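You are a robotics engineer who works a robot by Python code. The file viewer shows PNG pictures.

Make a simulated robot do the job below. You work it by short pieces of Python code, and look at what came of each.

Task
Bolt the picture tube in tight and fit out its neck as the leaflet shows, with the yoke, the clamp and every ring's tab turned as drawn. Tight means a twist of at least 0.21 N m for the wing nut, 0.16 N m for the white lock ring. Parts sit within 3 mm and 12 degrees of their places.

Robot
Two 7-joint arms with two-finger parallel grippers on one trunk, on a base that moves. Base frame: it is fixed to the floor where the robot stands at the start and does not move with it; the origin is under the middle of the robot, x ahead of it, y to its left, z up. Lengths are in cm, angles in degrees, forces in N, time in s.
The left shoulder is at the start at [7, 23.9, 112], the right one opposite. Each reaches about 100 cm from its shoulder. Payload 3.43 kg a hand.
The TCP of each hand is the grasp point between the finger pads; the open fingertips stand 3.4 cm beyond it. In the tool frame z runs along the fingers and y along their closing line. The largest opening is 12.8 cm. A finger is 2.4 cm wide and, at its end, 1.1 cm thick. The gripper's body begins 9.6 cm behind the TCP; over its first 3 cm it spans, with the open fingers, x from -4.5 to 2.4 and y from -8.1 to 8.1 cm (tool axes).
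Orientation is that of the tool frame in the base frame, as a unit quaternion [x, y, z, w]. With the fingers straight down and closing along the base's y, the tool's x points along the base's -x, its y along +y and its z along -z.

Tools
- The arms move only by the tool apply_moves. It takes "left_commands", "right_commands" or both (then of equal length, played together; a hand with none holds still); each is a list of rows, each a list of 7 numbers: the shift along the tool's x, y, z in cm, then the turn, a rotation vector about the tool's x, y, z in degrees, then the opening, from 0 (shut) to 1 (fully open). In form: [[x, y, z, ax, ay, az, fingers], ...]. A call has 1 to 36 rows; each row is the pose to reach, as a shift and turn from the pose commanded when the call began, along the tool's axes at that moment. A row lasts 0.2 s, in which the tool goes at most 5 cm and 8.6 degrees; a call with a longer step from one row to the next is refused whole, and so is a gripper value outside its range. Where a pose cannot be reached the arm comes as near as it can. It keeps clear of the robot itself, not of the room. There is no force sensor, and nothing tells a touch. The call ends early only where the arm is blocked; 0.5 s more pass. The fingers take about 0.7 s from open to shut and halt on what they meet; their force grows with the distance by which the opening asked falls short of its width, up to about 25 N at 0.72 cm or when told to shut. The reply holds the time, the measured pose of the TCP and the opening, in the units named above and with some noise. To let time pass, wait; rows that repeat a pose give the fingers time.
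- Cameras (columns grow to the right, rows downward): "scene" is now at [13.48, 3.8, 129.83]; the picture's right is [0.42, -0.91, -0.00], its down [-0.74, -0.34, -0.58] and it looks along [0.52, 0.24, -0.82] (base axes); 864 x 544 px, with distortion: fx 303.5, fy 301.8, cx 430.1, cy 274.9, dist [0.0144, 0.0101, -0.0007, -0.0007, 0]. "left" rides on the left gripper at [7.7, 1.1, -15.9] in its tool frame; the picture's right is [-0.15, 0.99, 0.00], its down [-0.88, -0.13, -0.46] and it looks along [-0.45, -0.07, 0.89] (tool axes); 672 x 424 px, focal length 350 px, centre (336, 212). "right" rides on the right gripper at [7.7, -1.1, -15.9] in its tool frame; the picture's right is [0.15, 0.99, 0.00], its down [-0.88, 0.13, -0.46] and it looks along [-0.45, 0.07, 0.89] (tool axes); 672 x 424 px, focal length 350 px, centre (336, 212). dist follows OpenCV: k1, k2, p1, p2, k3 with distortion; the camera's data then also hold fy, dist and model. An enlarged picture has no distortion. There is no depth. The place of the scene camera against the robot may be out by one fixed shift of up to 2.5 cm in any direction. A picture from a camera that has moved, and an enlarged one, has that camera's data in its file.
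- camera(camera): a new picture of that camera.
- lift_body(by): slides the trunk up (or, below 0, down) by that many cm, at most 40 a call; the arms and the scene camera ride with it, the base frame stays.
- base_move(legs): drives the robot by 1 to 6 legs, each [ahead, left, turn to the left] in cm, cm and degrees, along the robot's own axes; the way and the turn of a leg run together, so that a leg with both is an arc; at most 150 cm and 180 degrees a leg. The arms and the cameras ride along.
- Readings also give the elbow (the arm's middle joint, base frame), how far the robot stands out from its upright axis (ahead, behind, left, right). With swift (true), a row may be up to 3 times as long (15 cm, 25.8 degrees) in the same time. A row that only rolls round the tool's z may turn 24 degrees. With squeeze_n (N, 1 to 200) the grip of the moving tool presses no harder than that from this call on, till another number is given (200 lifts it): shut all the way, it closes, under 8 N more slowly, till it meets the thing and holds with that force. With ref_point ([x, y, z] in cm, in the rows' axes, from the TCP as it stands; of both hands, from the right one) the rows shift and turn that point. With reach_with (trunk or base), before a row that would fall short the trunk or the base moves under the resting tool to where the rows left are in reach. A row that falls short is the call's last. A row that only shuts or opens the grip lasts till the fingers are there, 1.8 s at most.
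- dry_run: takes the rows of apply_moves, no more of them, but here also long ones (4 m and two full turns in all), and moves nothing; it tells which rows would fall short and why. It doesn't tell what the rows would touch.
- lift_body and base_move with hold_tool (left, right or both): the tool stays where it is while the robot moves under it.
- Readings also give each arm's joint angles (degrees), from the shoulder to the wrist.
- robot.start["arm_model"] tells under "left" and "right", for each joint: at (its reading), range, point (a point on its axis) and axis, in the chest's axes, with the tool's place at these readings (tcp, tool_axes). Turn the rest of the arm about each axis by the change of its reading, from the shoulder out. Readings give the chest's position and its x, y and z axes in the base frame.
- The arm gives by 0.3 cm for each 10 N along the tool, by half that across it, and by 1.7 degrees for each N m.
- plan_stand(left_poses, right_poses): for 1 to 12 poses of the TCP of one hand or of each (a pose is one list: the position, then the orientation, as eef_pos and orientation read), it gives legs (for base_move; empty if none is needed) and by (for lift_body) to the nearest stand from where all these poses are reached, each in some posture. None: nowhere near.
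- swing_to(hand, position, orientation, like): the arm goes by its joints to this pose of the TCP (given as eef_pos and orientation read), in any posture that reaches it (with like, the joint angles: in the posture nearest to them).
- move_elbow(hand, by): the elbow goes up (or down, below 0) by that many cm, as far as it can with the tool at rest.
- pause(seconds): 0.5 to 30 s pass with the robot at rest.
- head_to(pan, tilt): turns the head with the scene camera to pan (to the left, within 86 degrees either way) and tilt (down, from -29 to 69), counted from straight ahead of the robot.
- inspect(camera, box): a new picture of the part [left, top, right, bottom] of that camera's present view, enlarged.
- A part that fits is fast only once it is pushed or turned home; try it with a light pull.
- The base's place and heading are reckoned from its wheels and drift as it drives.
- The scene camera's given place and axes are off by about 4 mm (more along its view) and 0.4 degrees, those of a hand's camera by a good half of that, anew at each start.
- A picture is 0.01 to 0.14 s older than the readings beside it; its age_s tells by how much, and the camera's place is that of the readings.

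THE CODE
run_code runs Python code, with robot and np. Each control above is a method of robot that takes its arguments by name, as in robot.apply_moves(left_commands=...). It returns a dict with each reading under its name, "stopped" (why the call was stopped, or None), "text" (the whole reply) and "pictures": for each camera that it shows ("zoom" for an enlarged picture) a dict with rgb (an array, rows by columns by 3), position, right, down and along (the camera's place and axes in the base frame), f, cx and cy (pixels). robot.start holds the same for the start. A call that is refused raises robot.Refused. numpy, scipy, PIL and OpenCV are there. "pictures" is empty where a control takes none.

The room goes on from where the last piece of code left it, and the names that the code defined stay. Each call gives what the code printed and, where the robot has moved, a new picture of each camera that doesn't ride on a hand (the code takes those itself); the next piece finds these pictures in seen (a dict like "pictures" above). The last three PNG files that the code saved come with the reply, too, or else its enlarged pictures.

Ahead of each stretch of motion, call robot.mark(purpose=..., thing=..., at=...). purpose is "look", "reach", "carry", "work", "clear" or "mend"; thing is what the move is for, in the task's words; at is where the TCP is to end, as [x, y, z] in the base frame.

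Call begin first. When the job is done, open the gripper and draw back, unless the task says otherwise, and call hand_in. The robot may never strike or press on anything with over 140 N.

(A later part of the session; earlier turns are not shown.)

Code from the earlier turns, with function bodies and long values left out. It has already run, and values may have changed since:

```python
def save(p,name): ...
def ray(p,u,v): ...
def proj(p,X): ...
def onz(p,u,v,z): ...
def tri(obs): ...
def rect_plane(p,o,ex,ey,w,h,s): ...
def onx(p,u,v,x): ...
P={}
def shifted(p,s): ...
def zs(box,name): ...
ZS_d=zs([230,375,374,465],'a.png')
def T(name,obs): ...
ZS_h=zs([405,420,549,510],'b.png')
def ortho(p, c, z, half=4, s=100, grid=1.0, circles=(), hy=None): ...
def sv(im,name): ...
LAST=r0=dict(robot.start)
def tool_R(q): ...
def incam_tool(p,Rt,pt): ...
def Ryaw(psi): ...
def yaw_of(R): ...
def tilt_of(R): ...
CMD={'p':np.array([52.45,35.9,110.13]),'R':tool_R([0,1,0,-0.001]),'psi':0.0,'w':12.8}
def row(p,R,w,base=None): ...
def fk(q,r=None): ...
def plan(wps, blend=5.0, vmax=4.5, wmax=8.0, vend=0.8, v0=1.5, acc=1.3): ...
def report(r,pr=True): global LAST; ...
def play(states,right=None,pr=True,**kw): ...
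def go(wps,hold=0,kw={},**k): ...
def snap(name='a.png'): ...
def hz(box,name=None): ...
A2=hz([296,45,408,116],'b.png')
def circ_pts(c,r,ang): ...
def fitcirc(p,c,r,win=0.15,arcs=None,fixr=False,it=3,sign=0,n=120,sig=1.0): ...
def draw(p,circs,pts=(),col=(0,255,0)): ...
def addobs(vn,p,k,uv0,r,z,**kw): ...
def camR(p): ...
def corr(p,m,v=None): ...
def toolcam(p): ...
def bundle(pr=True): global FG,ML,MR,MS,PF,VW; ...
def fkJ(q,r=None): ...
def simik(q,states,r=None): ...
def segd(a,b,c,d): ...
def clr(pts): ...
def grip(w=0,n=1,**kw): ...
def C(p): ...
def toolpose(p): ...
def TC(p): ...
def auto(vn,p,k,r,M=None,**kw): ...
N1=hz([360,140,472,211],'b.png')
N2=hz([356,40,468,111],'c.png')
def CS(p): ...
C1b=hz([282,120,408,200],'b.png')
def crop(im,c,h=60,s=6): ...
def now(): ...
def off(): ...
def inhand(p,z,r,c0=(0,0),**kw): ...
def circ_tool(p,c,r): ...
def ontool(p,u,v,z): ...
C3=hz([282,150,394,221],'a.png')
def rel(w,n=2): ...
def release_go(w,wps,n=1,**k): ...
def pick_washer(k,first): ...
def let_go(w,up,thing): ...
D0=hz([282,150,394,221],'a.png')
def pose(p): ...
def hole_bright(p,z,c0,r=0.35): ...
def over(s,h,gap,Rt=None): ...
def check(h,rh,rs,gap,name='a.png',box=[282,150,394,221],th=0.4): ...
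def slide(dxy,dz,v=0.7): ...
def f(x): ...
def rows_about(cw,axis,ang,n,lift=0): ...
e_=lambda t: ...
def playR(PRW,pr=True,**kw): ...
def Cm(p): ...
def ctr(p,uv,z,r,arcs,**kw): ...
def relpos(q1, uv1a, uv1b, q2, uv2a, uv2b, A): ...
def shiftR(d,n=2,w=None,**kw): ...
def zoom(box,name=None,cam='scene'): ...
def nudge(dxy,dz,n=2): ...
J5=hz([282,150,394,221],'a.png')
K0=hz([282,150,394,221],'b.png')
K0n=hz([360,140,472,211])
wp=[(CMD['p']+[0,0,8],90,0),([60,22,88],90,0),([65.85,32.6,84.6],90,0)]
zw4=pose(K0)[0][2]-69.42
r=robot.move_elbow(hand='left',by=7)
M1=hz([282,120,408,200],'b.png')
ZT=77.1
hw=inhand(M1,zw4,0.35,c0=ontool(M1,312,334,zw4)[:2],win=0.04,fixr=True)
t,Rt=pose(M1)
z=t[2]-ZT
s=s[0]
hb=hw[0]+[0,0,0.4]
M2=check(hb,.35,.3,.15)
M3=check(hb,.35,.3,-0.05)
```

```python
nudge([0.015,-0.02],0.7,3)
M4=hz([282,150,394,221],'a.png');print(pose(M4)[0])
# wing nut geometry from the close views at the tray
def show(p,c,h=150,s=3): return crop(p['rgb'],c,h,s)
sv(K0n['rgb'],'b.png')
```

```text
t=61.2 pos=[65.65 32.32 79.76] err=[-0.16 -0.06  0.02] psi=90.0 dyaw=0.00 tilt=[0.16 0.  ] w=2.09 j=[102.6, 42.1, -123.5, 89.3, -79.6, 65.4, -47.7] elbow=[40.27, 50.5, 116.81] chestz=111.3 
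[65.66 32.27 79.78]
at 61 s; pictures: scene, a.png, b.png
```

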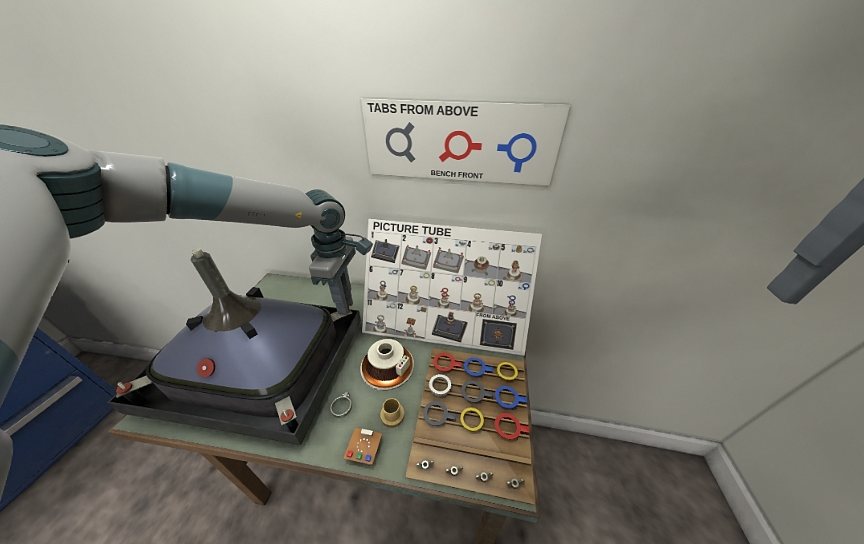

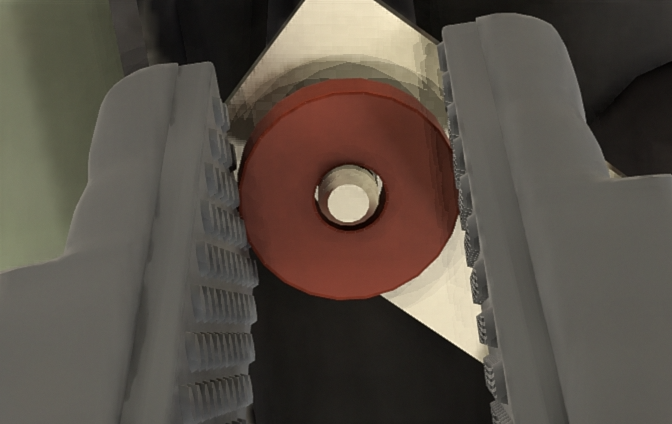

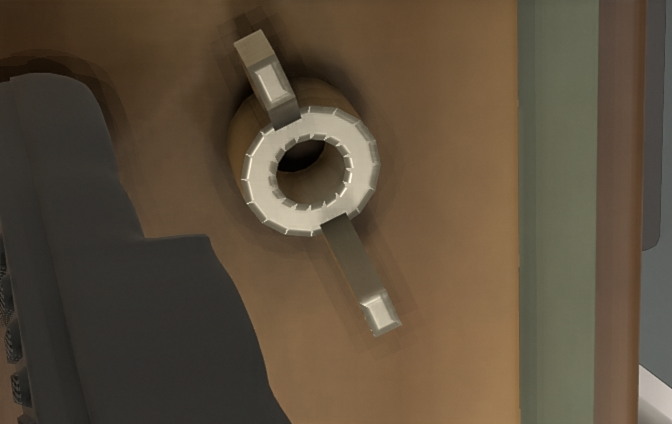

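```python
p0=CMD['p'].copy()
play([np.r_[p0+[0,0,-.4],90,0],np.r_[p0+[0,0,-.85],90,0],np.r_[p0+[0,0,-.85],90,3.1]])
M5=hz([282,150,394,221],'a.png');print(pose(M5)[0])
Sh=CS(ZS_h)
for nm,obs in {'n1':[(Sh,124,279.5),(Cm(N1),319,201)],'n1 wingL':[(Sh,80,278),(Cm(N1),388,341)],'n1 wingR':[(Sh,167.5,262),(Cm(N1),282,113)],
 'n2':[(Sh,297,315),(Cm(N2),311,221),(Cm(A2),540,153)],'n2 wingL':[(Sh,254,313),(Cm(N2),388,377),(Cm(A2),601,276)],'n2 wingR':[(Sh,342,296),(Cm(N2),268,84),(Cm(A2),500,47)],
 'n4':[(Sh,657,386),(Cm(K0n),311,171)],'n4 wingL':[(Sh,616,385),(Cm(K0n),378,311)],'n4 wingR':[(Sh,705,368),(Cm(K0n),271,81)]}.items(): T(nm,obs)
print(fitcirc(Cm(N1),P['n1'],0.7,win=.06),fitcirc(Cm(N1),P['n1'],0.35,win=.06))
q=Cm(N1);sv(draw(q,[(P['n1'],.7),(P['n1']-[0,0,.9],.7),(P['n1']-[0,0,.9],.33),(P['n1'],.33)]),'b.png')
for uv in [(124,279.5),(297,315),(475,351),(657,386)]: print(onz(Sh,*uv,P['n2'][2]))
for a,b in [((80,278),(167.5,262)),((254,313),(342,296)),((432,349),(521,331)),((616,385),(705,368))]:
    d=onz(Sh,*b,70.2)-onz(Sh,*a,70.2);print(np.degrees(np.arctan2(d[1],d[0])),np.linalg.norm(d))
```

```text
t=62.1 pos=[65.66 32.28 78.78] err=[-0.15 -0.1  -0.11] psi=90.0 dyaw=0.00 tilt=[0.08 0.08] w=3.11 j=[101.7, 41.9, -123.5, 88.9, -80.0, 64.8, -47.6] elbow=[40.22, 50.62, 116.38] chestz=111.3 
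[65.76 32.28 78.75]
n1 [36.81  6.48 69.35] [array([ 0.1, -0.1]), array([-0.1, -0.2])]
n1 wingL [36.37  7.73 70.06] [array([0.3, 0.2]), array([-0.6,  0.6])]
n1 wingR [37.23  5.22 70.15] [array([-0.3, -0.5]), array([ 0.5, -1.7])]
n2 [36.81  1.18 69.22] [array([ 0.4, -0.2]), array([-5.5, -3. ]), array([4.4, 3.2])]
n2 wingL [36.38  2.43 69.97] [array([1. , 0.3]), array([-5.4, -1.9]), array([3.8, 4.4])]
n2 wingR [37.24 -0.03 70.12] [array([-1.2, -0.9]), array([-4.8, -4.5]), array([ 4.3, -1. ])]
n4 [36.81 -9.43 69.12] [array([0.4, 0.4]), array([-0.6,  1. ])]
n4 wingL [36.38 -8.14 69.81] [array([0.7, 0.9]), array([-1.8,  2.2])]
n4 wingR [ 37.26 -10.69  69.88] [array([0.2, 0.1]), array([-0.1,  0.5])]
(array([36.79,  6.48, 69.35]), np.float64(0.6328897035263233), 0.009574810577043402) (array([36.79,  6.51, 69.35]), np.float64(0.3567112111694221), 0.008130454437729584)
[36.85  6.49 69.22]
[36.81  1.19 69.22]
[36.77 -4.12 69.22]
[36.78 -9.41 69.22]
-70.71290955934924 2.6668171868074797
-70.44221462962764 2.6826228488193022
-70.26351052027664 2.7151428002647147
-71.02258660365055 2.7019399313410615
at 62 s; pictures: scene, a.png, b.png
```

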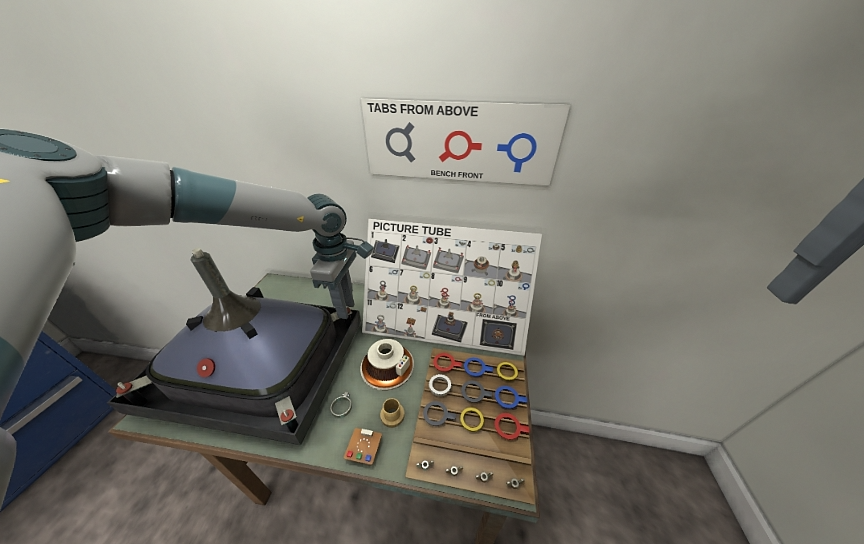

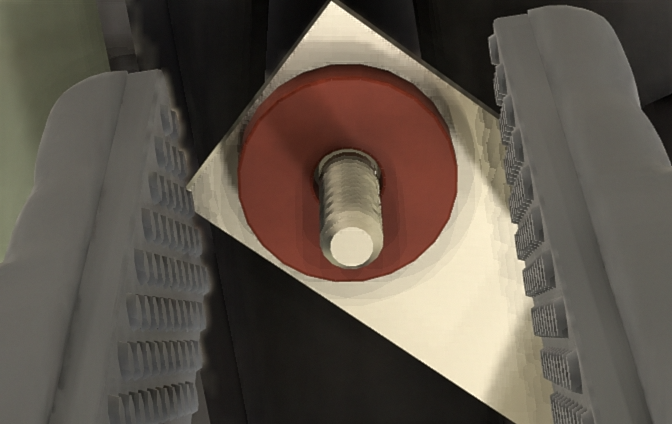

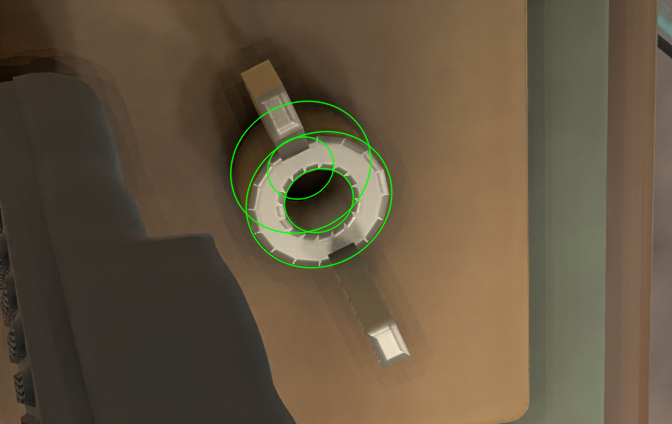

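```python
NUT=[np.array([36.83,6.49,69.28]),np.array([36.81,1.19,69.28]),np.array([36.79,-4.12,69.28]),np.array([36.79,-9.42,69.28])]
PSN=109.4
robot.mark(purpose='reach',thing='first wing nut',at=[36.83,6.49,72.0])
tg=NUT[0]+[0.1,0.1,0];tg[2]=74.6
go([(CMD['p']+[0,0,7],90,3.1),([44,12,84],105,2.7),(tg+[0,0,3],PSN,2.7),(tg,PSN,2.7,1.8)],blend=6,vend=0.5)
O1=hz([282,130,394,201],'a.png');print(pose(O1)[0])
```

```text
t=65.6 pos=[36.78  6.36 74.34] err=[-0.15 -0.23 -0.26] psi=109.4 dyaw=-0.02 tilt=[ 0. -0.] w=2.69 j=[95.5, 16.8, -123.7, 134.1, -110.0, 63.7, 49.9] elbow=[48.53, 33.83, 113.93] chestz=111.76 
[36.83  6.41 74.26]
at 66 s; pictures: scene, a.png
```

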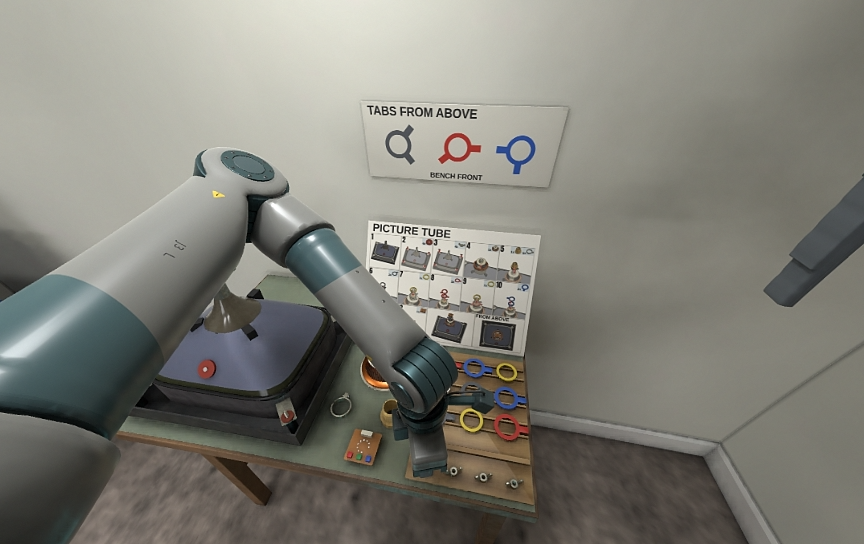

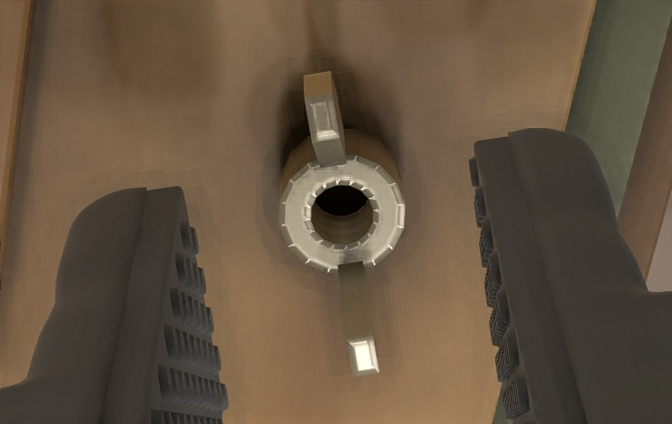

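```python
ZN=69.28
def nut_in_tool(p,z,uv):
    c0=ontool(p,*uv,z);arcs=[(25,155),(205,335)]
    c,rr,e=inhand(p,z,0.63,c0=c0[:2],win=0.06,arcs=arcs);c2,r2,e2=inhand(p,z,0.35,c0=c[:2],win=0.05)
    print('nut',c0,c,round(rr,3),c2,round(r2,3));return c
z=pose(O1)[0][2]-ZN
c=nut_in_tool(O1,z,(342,213))
a=ontool(O1,322,117,z-.8);b=ontool(O1,362,355,z-.8);print(a,b,(a+b)/2,np.degrees(np.arctan2((a-b)[1],(a-b)[0])))
tg=CMD['p']+CMD['R']@[c[0],c[1],z-2.72]
st=list(plan([(tg,PSN,2.7)],vmax=1.2,v0=0.8,vend=0.4));st+=[st[-1],np.r_[st[-1][:4],0]]
play(st,squeeze_n=25)
O2=hz([282,150,394,221],'a.png');print(pose(O2)[0])
```

```text
nut [0.07 0.02 4.98] [0.06 0.05 4.98] 0.635 [0.03 0.03 4.98] 0.354
[1.39 0.   4.18] [-1.23  0.02  4.18] [0.08 0.01 4.18] -0.3921122905434686
t=67.9 pos=[36.79  6.49 72.15] err=[-0.11 -0.03 -0.19] psi=109.4 dyaw=0.14 tilt=[-0.09  0.07] w=1.24 j=[94.1, 16.2, -125.2, 132.9, -111.9, 63.0, 50.4] elbow=[49.04, 33.49, 112.46] chestz=111.19 
[36.78  6.45 72.2 ]
at 68 s; pictures: scene, a.png
```

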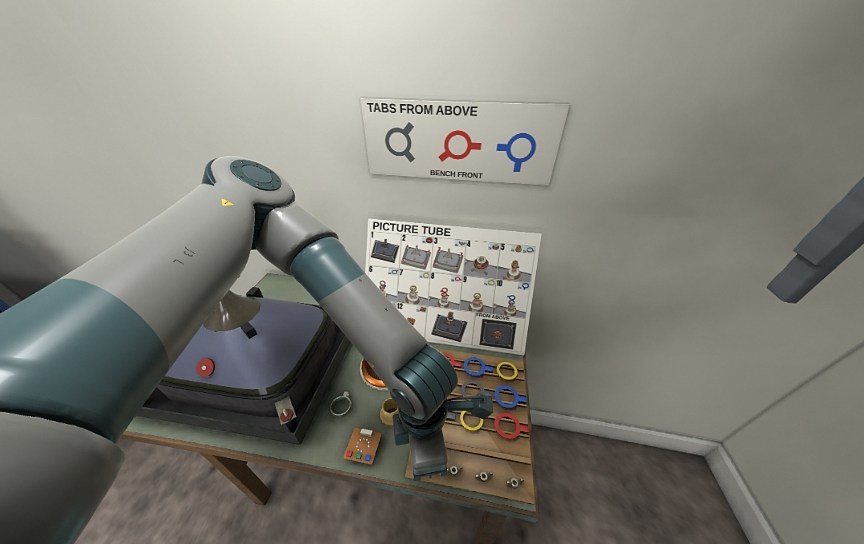

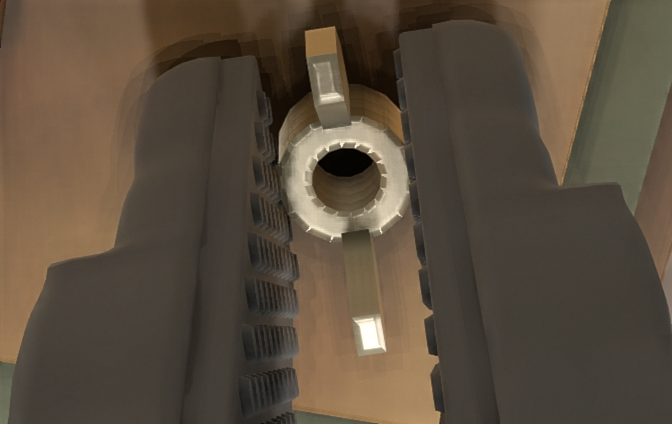

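```python
zn=pose(O2)[0][2]-ZN;cn=nut_in_tool(O2,zn,(346,178))
robot.mark(purpose='carry',thing='wing nut onto the front right stud',at=[38.35,32.48,80.6])
go([(CMD['p']+[0,0,5],PSN+8,0),([41.5,18,84],185,0),([38.45,32.55,86],262,0)],blend=6,wmax=8.4)
snap('a.png');Q1=hz([282,110,408,190],'b.png');print(pose(Q1)[0]);print(LAST['text'])
```

```text
nut [-0.05  0.    2.92] [-0.08  0.01  2.92] 0.606 [-0.1   0.02  2.92] 0.357
t=73.0 pos=[38.23 32.67 85.79] err=[-0.22  0.12 -0.21] psi=262.0 dyaw=0.13 tilt=[-0.08  0.09] w=1.24 j=[113.1, 68.1, -121.9, 142.0, -93.0, 77.1, 154.1] elbow=[24.96, 62.56, 117.34] chestz=111.54 
[38.27 32.57 85.83]
clock: 73.0
left_eef_pos: [38.23, 32.67, 85.79]
left_orientation: [0.754, 0.657, 0.0, -0.001]
left_width: 1.24
left_joint angles: [113.1, 68.1, -121.9, 142.0, -93.0, 77.1, 154.1]
left_elbow: [24.96, 62.56, 117.34]
right_eef_pos: [44.28, -35.45, 113.12]
right_orientation: [0.001, 1.0, -0.001, -0.002]
right_width: 12.83
right_joint angles: [123.3, 63.2, -88.4, 116.9, -61.2, 110.2, -120.9]
right_elbow: [25.48, -60.73, 123.76]
left joints allow a turn about the tool's z of: [320.0, -10.0]
trunk travel left (down, up): [-59.6, 34.4]
robot x, y, heading: [0.02, -0.0, 0.1]
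stands out: [49.8, 29.9, 70.1, 68.1]
chest position: [0.26, -0.06, 111.54]
chest axes: [[1.0, 0.0, -0.0029], [0.0, 1.0, 0.0], [0.0029, 0.0, 1.0]]
head pan, tilt: [10.0, 38.0]
at 73 s; pictures: scene, a.png, b.png
```

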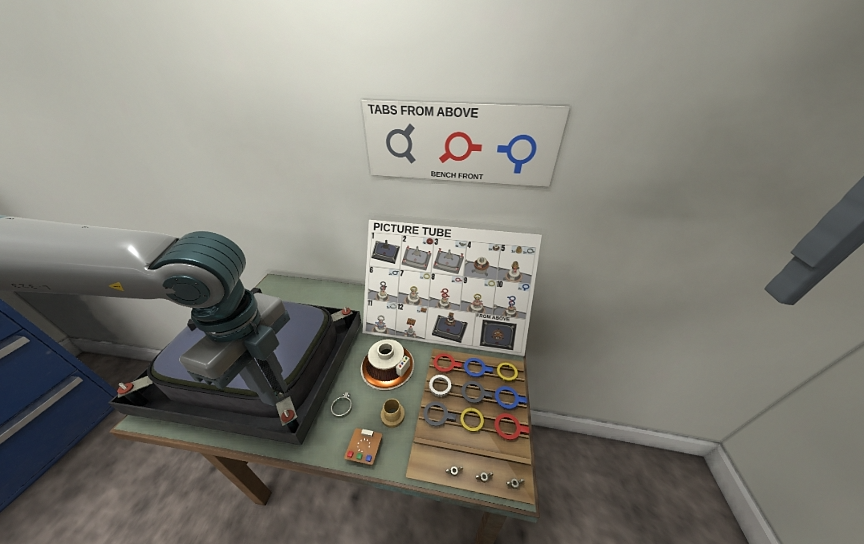

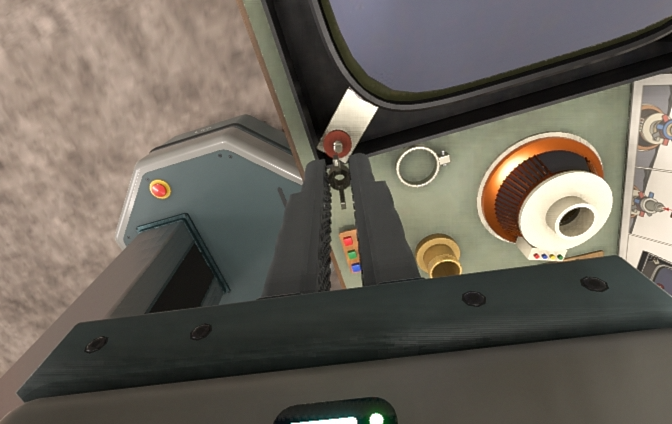

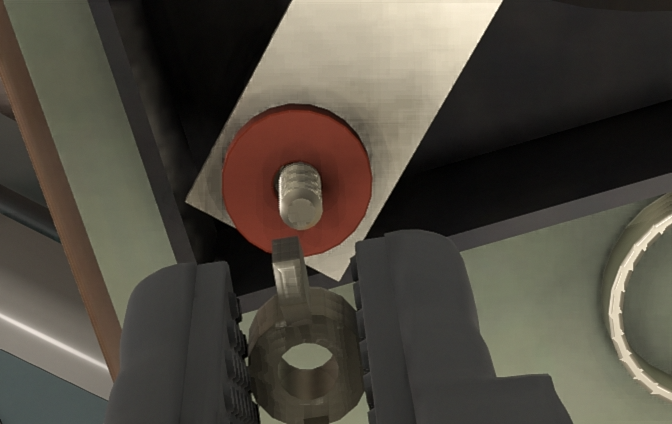

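```python
t,Rt=pose(Q1);s,rr,e=inhand(Q1,t[2]-77.1,0.2,c0=ontool(Q1,301,212,t[2]-77.1)[:2],win=0.03);uv=proj(TC(Q1),s);print(s,rr,uv)
print(tri([(Cm(Q1),*uv),(Cm(C1b),301,188)]));print(tri([(Cm(Q1),*uv),(Cm(D0),343,229)]));print(tri([(Cm(Q1),*uv),(Cm(C3),347,228)]))
print(tri([(Cm(Q1),341,282),(Cm(C1b),275,20)]),tri([(Cm(Q1),186,202),(Cm(C1b),424,131)]))
Q1n=hz([282,150,394,221]);q=TC(Q1n)
cn=np.array([-0.06,0.0,2.92])
sv(np.hstack([crop(draw(q,[(cn,.65),(cn,.33),(cn+[0,0,.9],.33),(cn+[0,0,.9],.65)]),(346,170),100,3),crop(Q1n['rgb'],(346,170),100,3)]),'a.png')
```

```text
[-0.08 -0.03  8.73] 0.24124951653271023 [298.02 213.02]
(array([38.25, 32.5 , 77.13]), [array([ 1.9, -0.3]), array([ 2.1, -0. ])])
(array([38.31, 32.54, 77.29]), [array([ 5.4, -0.8]), array([8.2, 0.2])])
(array([38.3 , 32.54, 77.29]), [array([ 5.2, -0.8]), array([7.9, 0.2])])
(array([38.36, 30.72, 75.24]), [array([-1.8,  0.1]), array([-2. , -0.1])]) (array([36.53, 32.57, 75.23]), [array([-0.5, -0. ]), array([-0.4, -0.1])])
at 73 s; pictures: a.png
```

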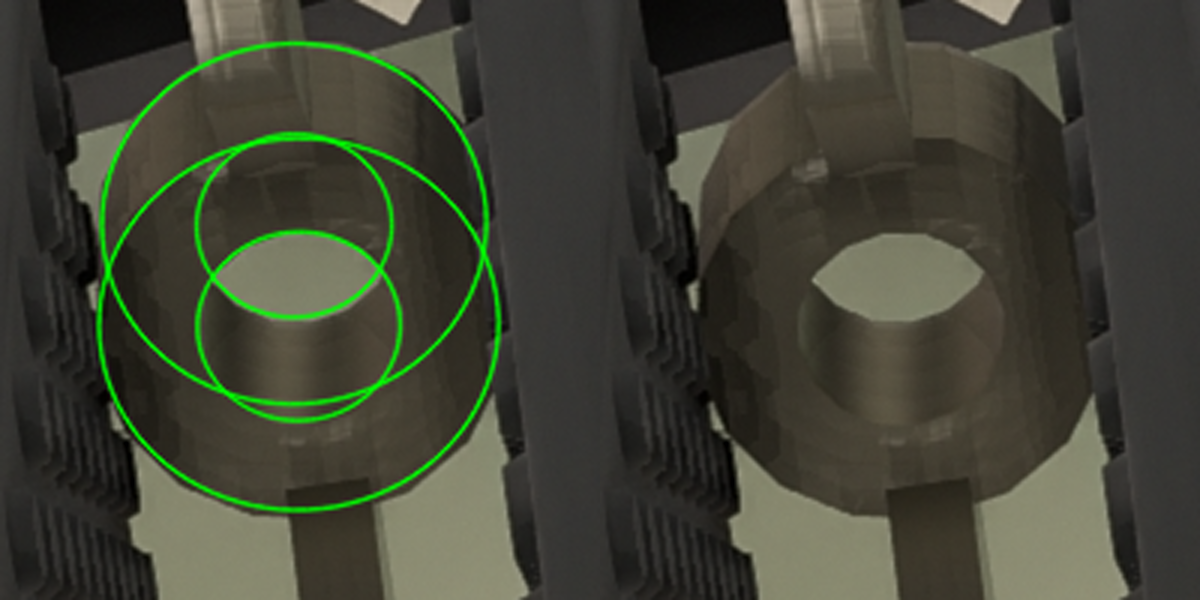

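```python
cn=np.array([-0.07,0.0,2.92]);hb=cn+[0,0,0.9]
s=ontool(Q1,301,212,t[2]-ZT);print(s)
go([(over(s,hb,0.2),CMD['psi'],0)],vmax=1.8,vend=0.3)
def checkn(hb,gap,name='a.png'):
    p=hz([282,150,394,221]);q=TC(p)
    im=draw(q,[(hb+[0,0,gap],.2)]);c=proj(q,hb)
    sv(np.hstack([crop(im,c,50,5),crop(p['rgb'],c,50,5)]),name);print('crop centre px',c.astype(int),'pose',pose(p)[0],'gap',pose(p)[0][2]-ZT-hb[2]);return p
Q2=checkn(hb,.2);S8=zoom([250,370,322,440],'b.png')
```

```text
[-0.07  0.01  8.73]
t=74.3 pos=[38.36 32.59 81.19] err=[-0.1   0.04 -0.1 ] psi=262.0 dyaw=0.13 tilt=[-0.08  0.09] w=1.24 j=[103.4, 67.7, -120.9, 140.7, -101.4, 74.6, 155.4] elbow=[25.6, 62.77, 114.45] chestz=111.69 
crop centre px [344 146] pose [38.37 32.56 81.18] gap 0.2596289707238033
at 74 s; pictures: scene, a.png, b.png
```

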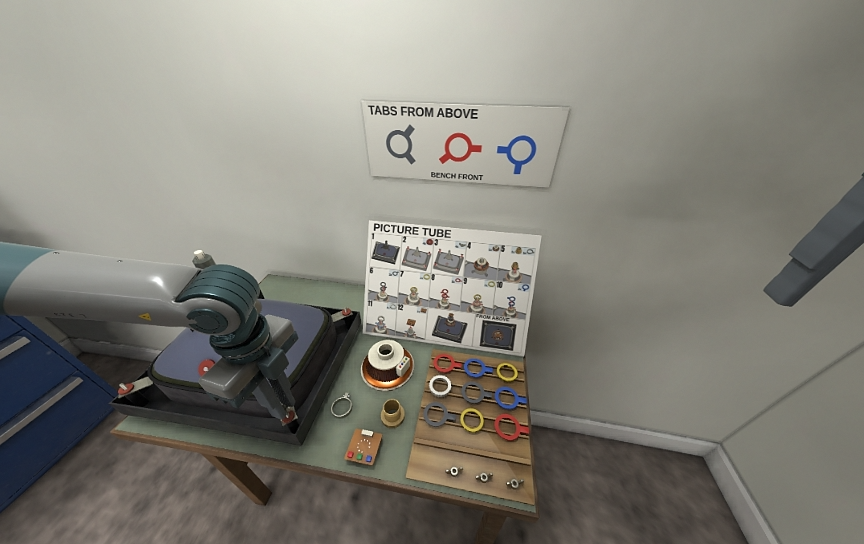

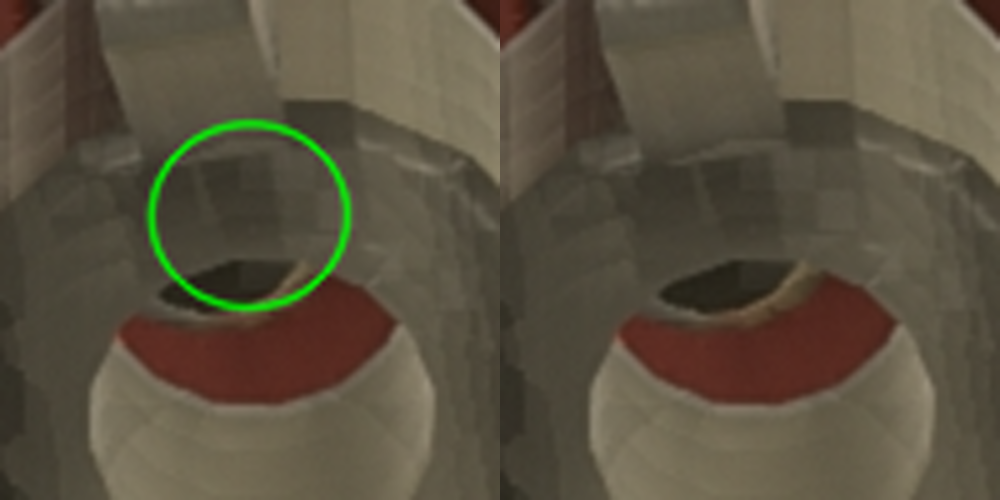

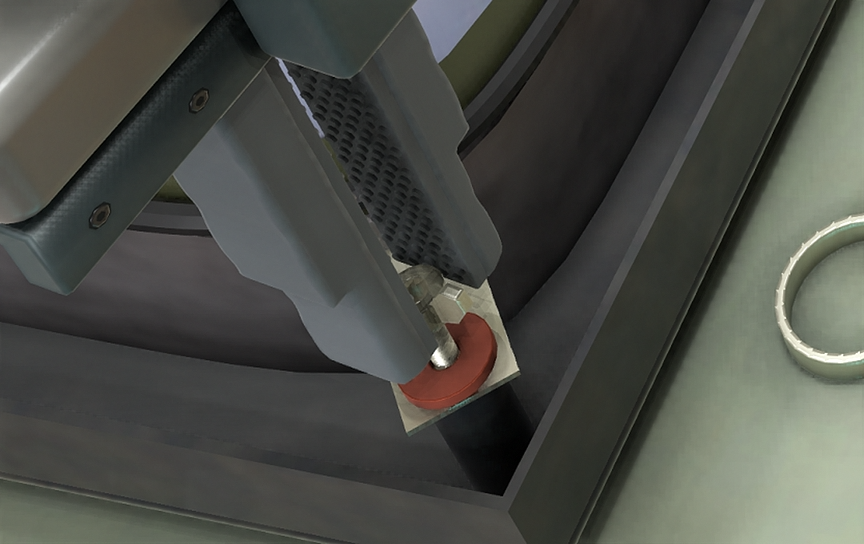

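```python
nudge([-0.01,-0.06],0.5,3)
Q3=checkn(hb,-.25);save(Q3,'b.png')
```

```text
t=75.3 pos=[38.4  32.34 80.7 ] err=[ 0.   -0.2  -0.09] psi=262.0 dyaw=0.13 tilt=[-0.08  0.09] w=1.24 j=[102.6, 67.3, -121.1, 140.6, -102.3, 74.2, 155.9] elbow=[26.03, 62.43, 114.27] chestz=111.68 
crop centre px [344 146] pose [38.42 32.42 80.71] gap -0.21116669756671724
at 75 s; pictures: scene, a.png, b.png
```

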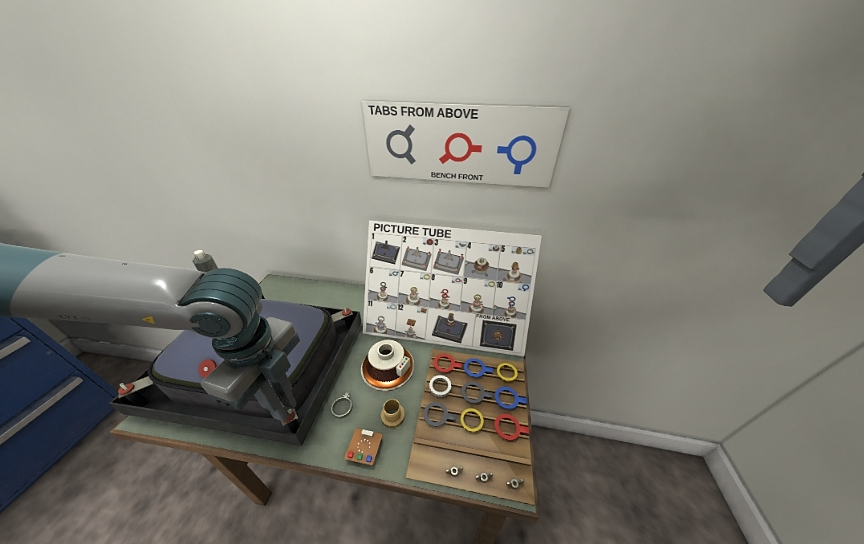

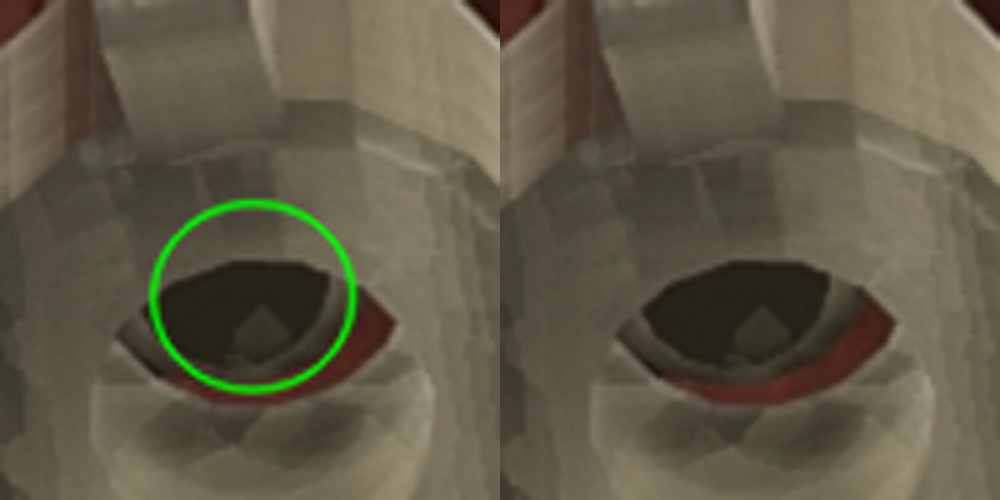

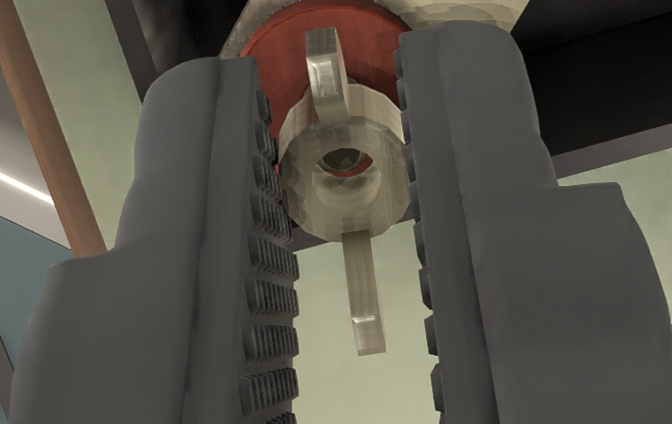

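```python
nudge([0,-0.03],0.35,2)
Q4=checkn(hb,-.55);save(Q4,'b.png')
```

```text
t=76.0 pos=[38.4  32.44 80.25] err=[ 0.03 -0.11 -0.19] psi=262.0 dyaw=0.13 tilt=[-0.08  0.09] w=1.24 j=[102.0, 67.3, -121.2, 140.6, -102.9, 73.9, 156.0] elbow=[25.9, 62.4, 114.07] chestz=111.68 
crop centre px [344 146] pose [38.39 32.49 80.28] gap -0.6377766906970446
at 76 s; pictures: scene, a.png, b.png
```

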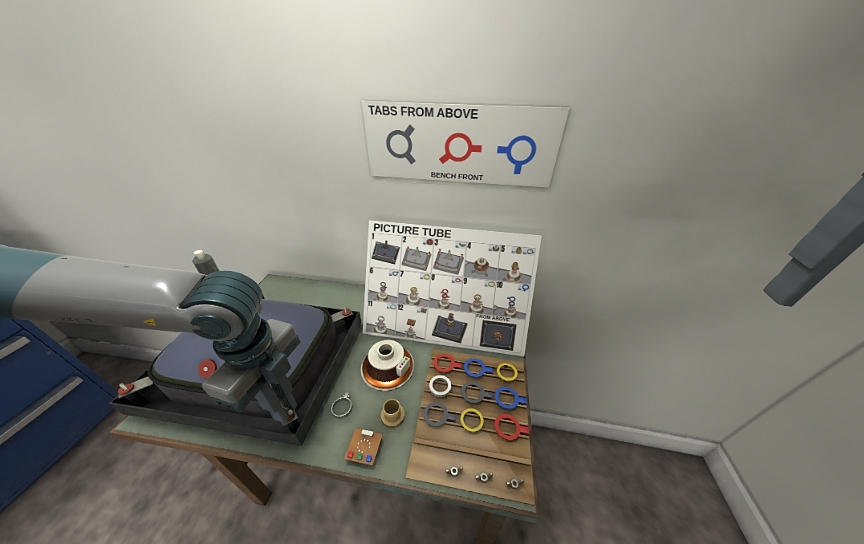

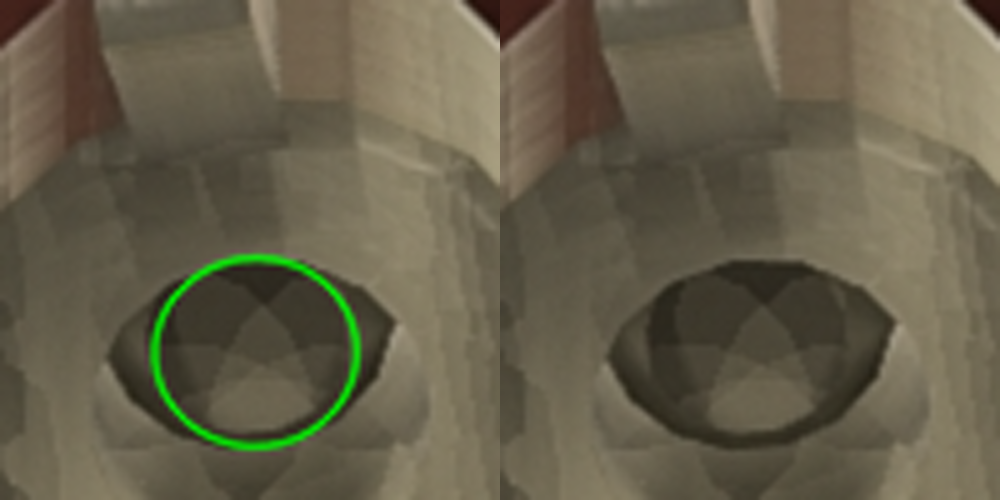

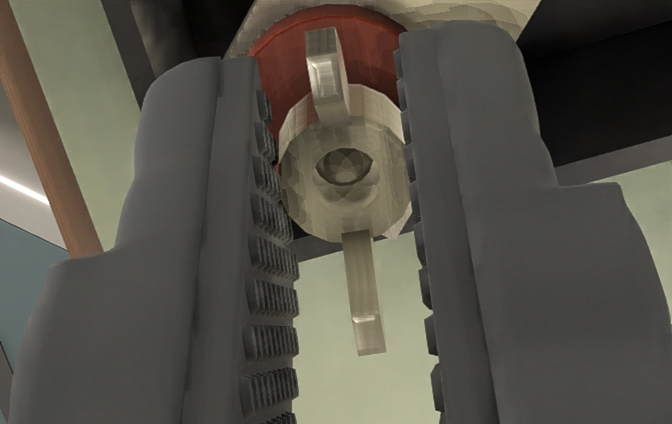

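```python
nudge([0,-0.01],0.35,2)
Q5=checkn(hb,-.85);save(Q5,'b.png')
```

```text
t=76.6 pos=[38.3  32.41 79.99] err=[-0.06 -0.14 -0.1 ] psi=262.0 dyaw=0.13 tilt=[0.1  0.24] w=1.25 j=[101.6, 67.3, -121.3, 140.6, -103.6, 73.7, 156.2] elbow=[26.13, 62.48, 113.91] chestz=111.69 
crop centre px [344 146] pose [38.28 32.49 80.05] gap -0.8746175192127974
at 77 s; pictures: scene, a.png, b.png
```

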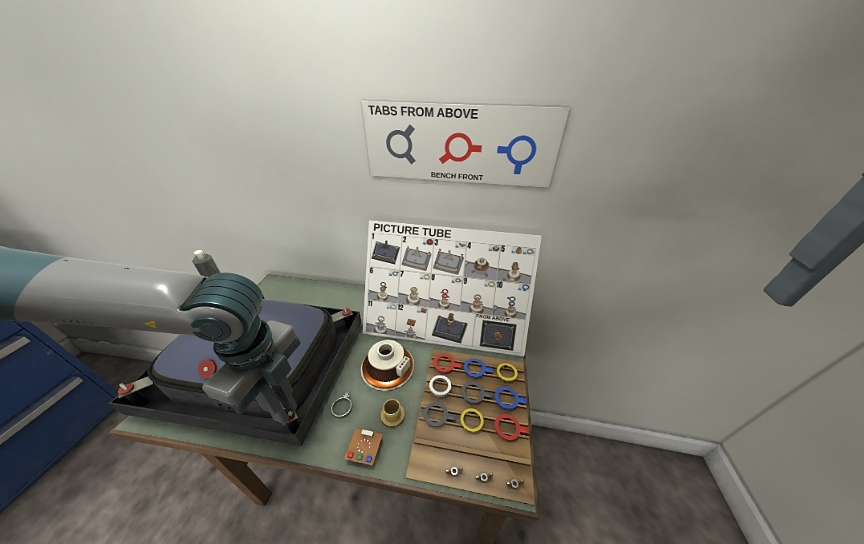

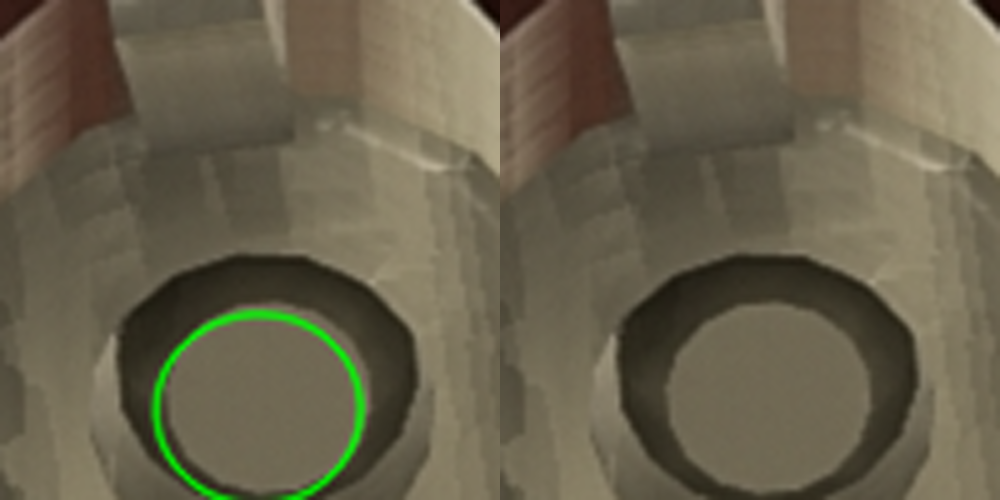

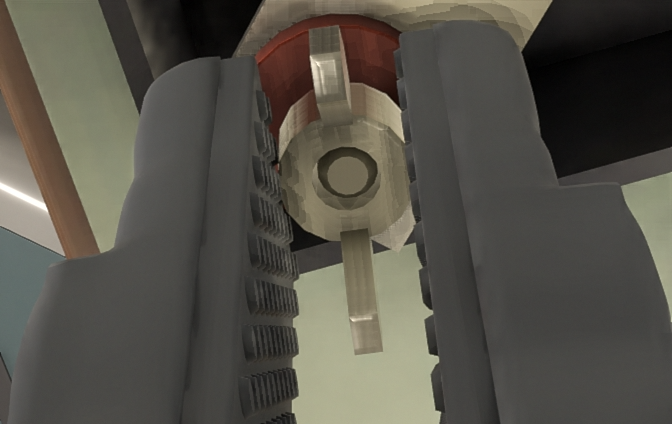

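```python
def roll_states(dpsi,dz=0,c=(0,0),w=None,step=22):
    n=int(np.ceil(abs(dpsi)/step))+1
    wts=np.ones(n);wts[0]=.5;wts[-1]=.5
    if n==2: wts[:]=1
    f=np.cumsum(wts)/wts.sum();c=np.array([c[0],c[1],0.]);ax=CMD['p']+CMD['R']@c;w=CMD['w'] if w is None else w
    return [np.r_[ax-Ryaw(CMD['psi']+dpsi*s)@c+[0,0,-dz*s],CMD['psi']+dpsi*s,w] for s in f]
robot.mark(purpose='work',thing='wing nut on the front right stud',at=list(CMD['p']))
try:
    play(roll_states(-180,0.1,c=(-.06,0)))
except robot.Refused as ex:
    print('refused',ex)
Q6=hz([282,150,394,221],'a.png');print(pose(Q6)[0])
```

```text
t=79.0 pos=[38.26 32.51 79.77] err=[-0.08  0.08 -0.22] psi=82.0 dyaw=0.13 tilt=[0.42 0.21] w=1.24 j=[103.5, 67.0, -123.5, 140.9, -103.9, 72.8, -23.2] elbow=[26.48, 62.54, 114.15] chestz=111.34 
[38.29 32.47 79.76]
at 79 s; pictures: scene, a.png
```

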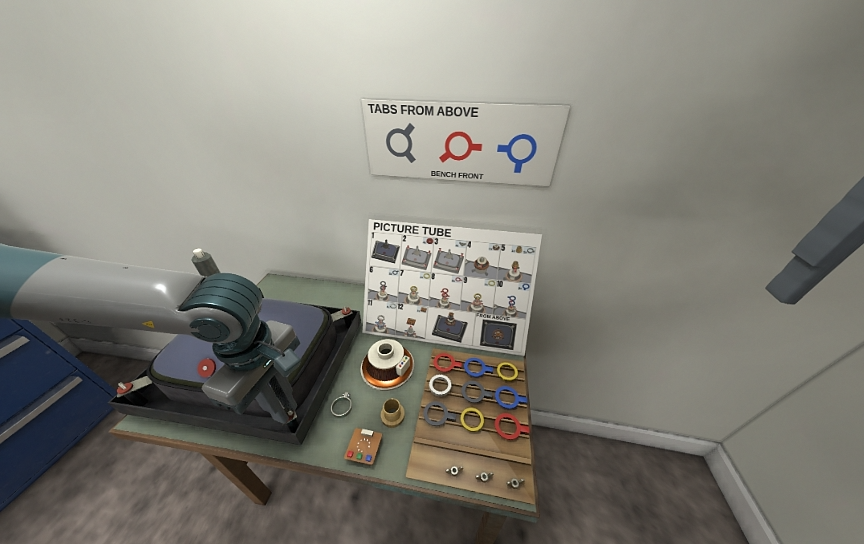

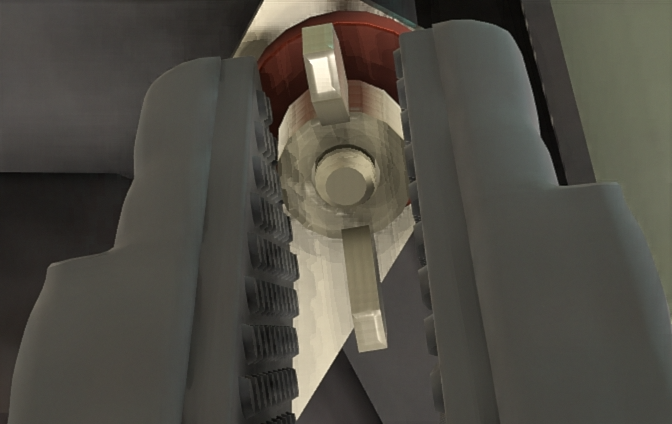

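```python
play(roll_states(-135,0.22,c=(-.04,0)),squeeze_n=16)
Q7=hz([282,150,394,221],'a.png');print(pose(Q7)[0],yaw_of(pose(Q7)[1]));S9=zoom([260,385,314,435],'b.png')
```

```text
t=81.1 pos=[38.26 32.59 79.61] err=[-0.06  0.09 -0.16] psi=-53.0 dyaw=-0.08 tilt=[-0.1   0.56] w=1.23 j=[102.7, 66.5, -123.6, 140.3, -104.2, 72.8, -158.5] elbow=[26.39, 62.11, 114.31] chestz=111.77 
[38.21 32.57 79.64] -53.26019218589342
at 81 s; pictures: scene, a.png, b.png
```

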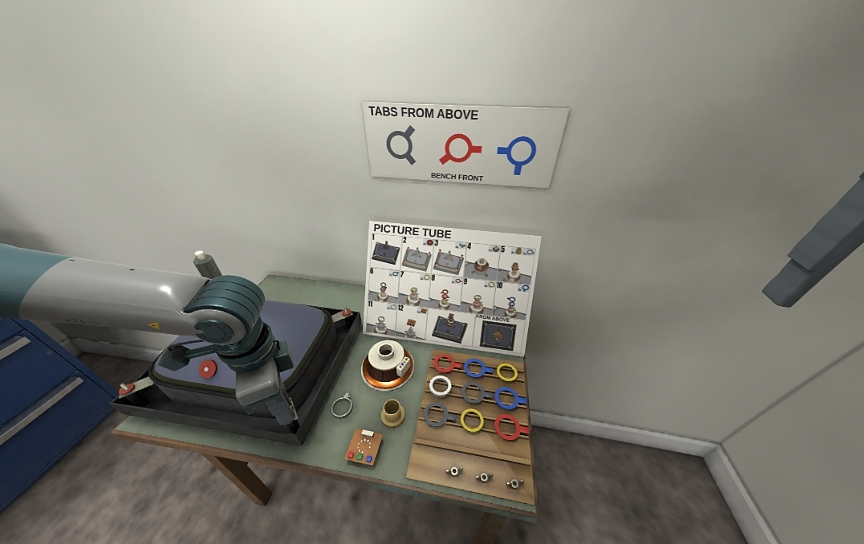

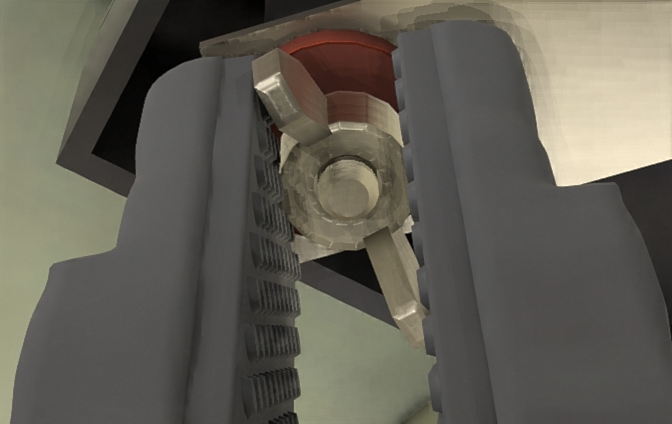

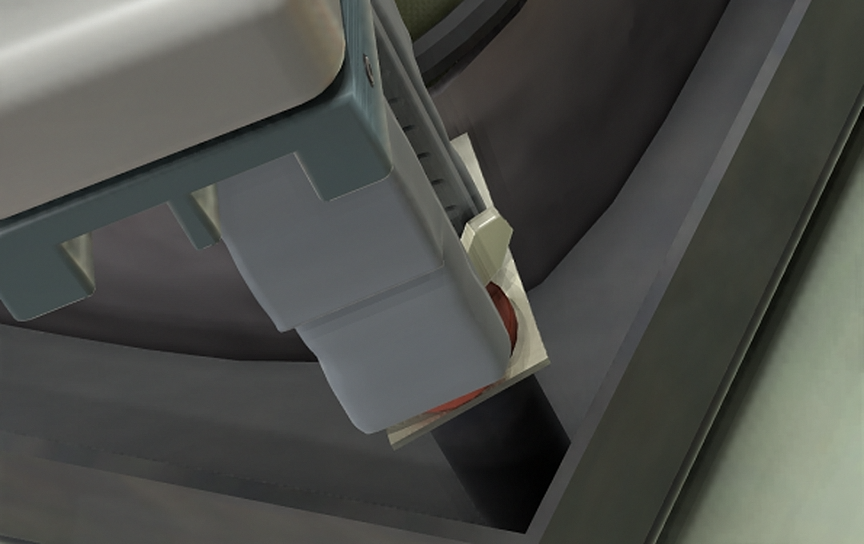

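```python
for uv in [(277,182),(360,139)]: X=onz(CS(ZS_d),*uv,75.3);print(X,np.linalg.norm(X[:2]-[38.35,32.48]))
sv(np.hstack([crop(p['rgb'],(346,150),140,2)[:,80:480] for p in (Q5,Q6,Q7)]),'a.png')
sv(np.hstack([crop(p['rgb'],(346,185),45,5) for p in (Q6,Q7)]),'b.png')
```

```text
[40.22 36.14 75.3 ] 4.112597830618585
[42.03 34.3  75.3 ] 4.106395988238762
at 81 s; pictures: a.png, b.png
```

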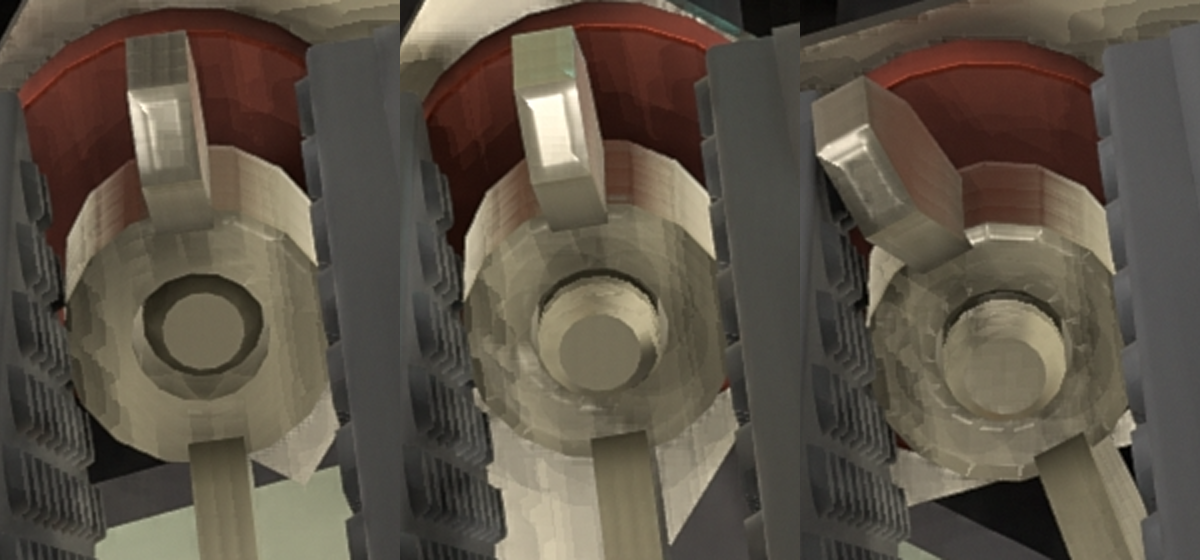

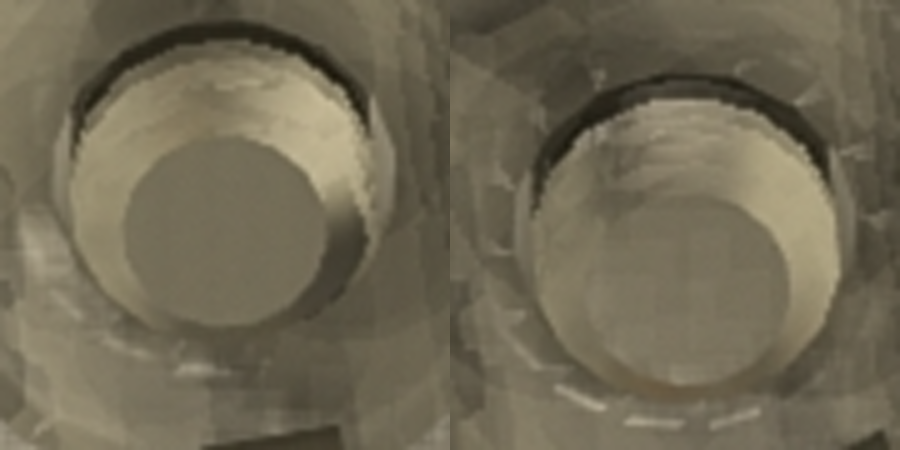

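```python
def height_between(p,uvtop,uvlow,ztop):
    q=TC(p);a=onz(q,*uvtop,ztop);o,d=ray(q,*uvlow);k=(a[0]-o[0])/d[0];b=o+k*d;return round(b[2]-ztop,3),round(b[1]-a[1],3)
for nm,p,uv,uw in (('D0',D0,(343,229),(346,157)),('J5',J5,(343,221),(343,156)),('M5',M5,(351,245),(347,176))):
    z=pose(p)[0][2]-ZT;s,_,_=inhand(p,z,0.2,c0=ontool(p,*uv,z)[:2],win=0.04)
    c,rr,e=inhand(p,z+1.5,1.08,c0=ontool(p,*uw,z+1.5)[:2],win=0.05)
    print(nm,s,c,rr,height_between(p,proj(TC(p),s),proj(TC(p),c),z))
def protr(p,uv,uh,z=2.5):
    s,r1,_=inhand(p,z,0.2,c0=ontool(p,*uv,z)[:2],win=0.03,fixr=True)
    c,rr,e=inhand(p,z+.25,0.33,c0=ontool(p,*uh,z+.25)[:2],win=0.025,arcs=[(-70,70)],fixr=True,sign=1)
    print(s,c,height_between(p,proj(TC(p),s),proj(TC(p),c),z));return s,c
s,c=protr(Q7,(348.5,198),(347,187));sv(crop(draw(TC(Q7),[(s,.2),(c,.33),(c,.65),(c+[0,0,.9],.65),(np.r_[c[:2],s[2]+1.5],1.1)]),(346,150),130,3),'a.png')
```

```text
D0 [-0.14 -0.04  1.9 ] [-0.03  0.05  3.4 ] 1.151477544175025 (np.float64(1.778), np.float64(0.08))
J5 [-0.03 -0.03  1.81] [-0.02 -0.01  3.31] 1.090862116507114 (np.float64(1.511), np.float64(0.015))
M5 [-0.22  0.01  1.65] [-0.12 -0.    3.15] 1.1431722081224558 (np.float64(1.751), np.float64(-0.027))
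[-0.09  0.02  2.5 ] [-0.07  0.02  2.75] (np.float64(0.289), np.float64(0.003))
at 81 s; pictures: a.png
```

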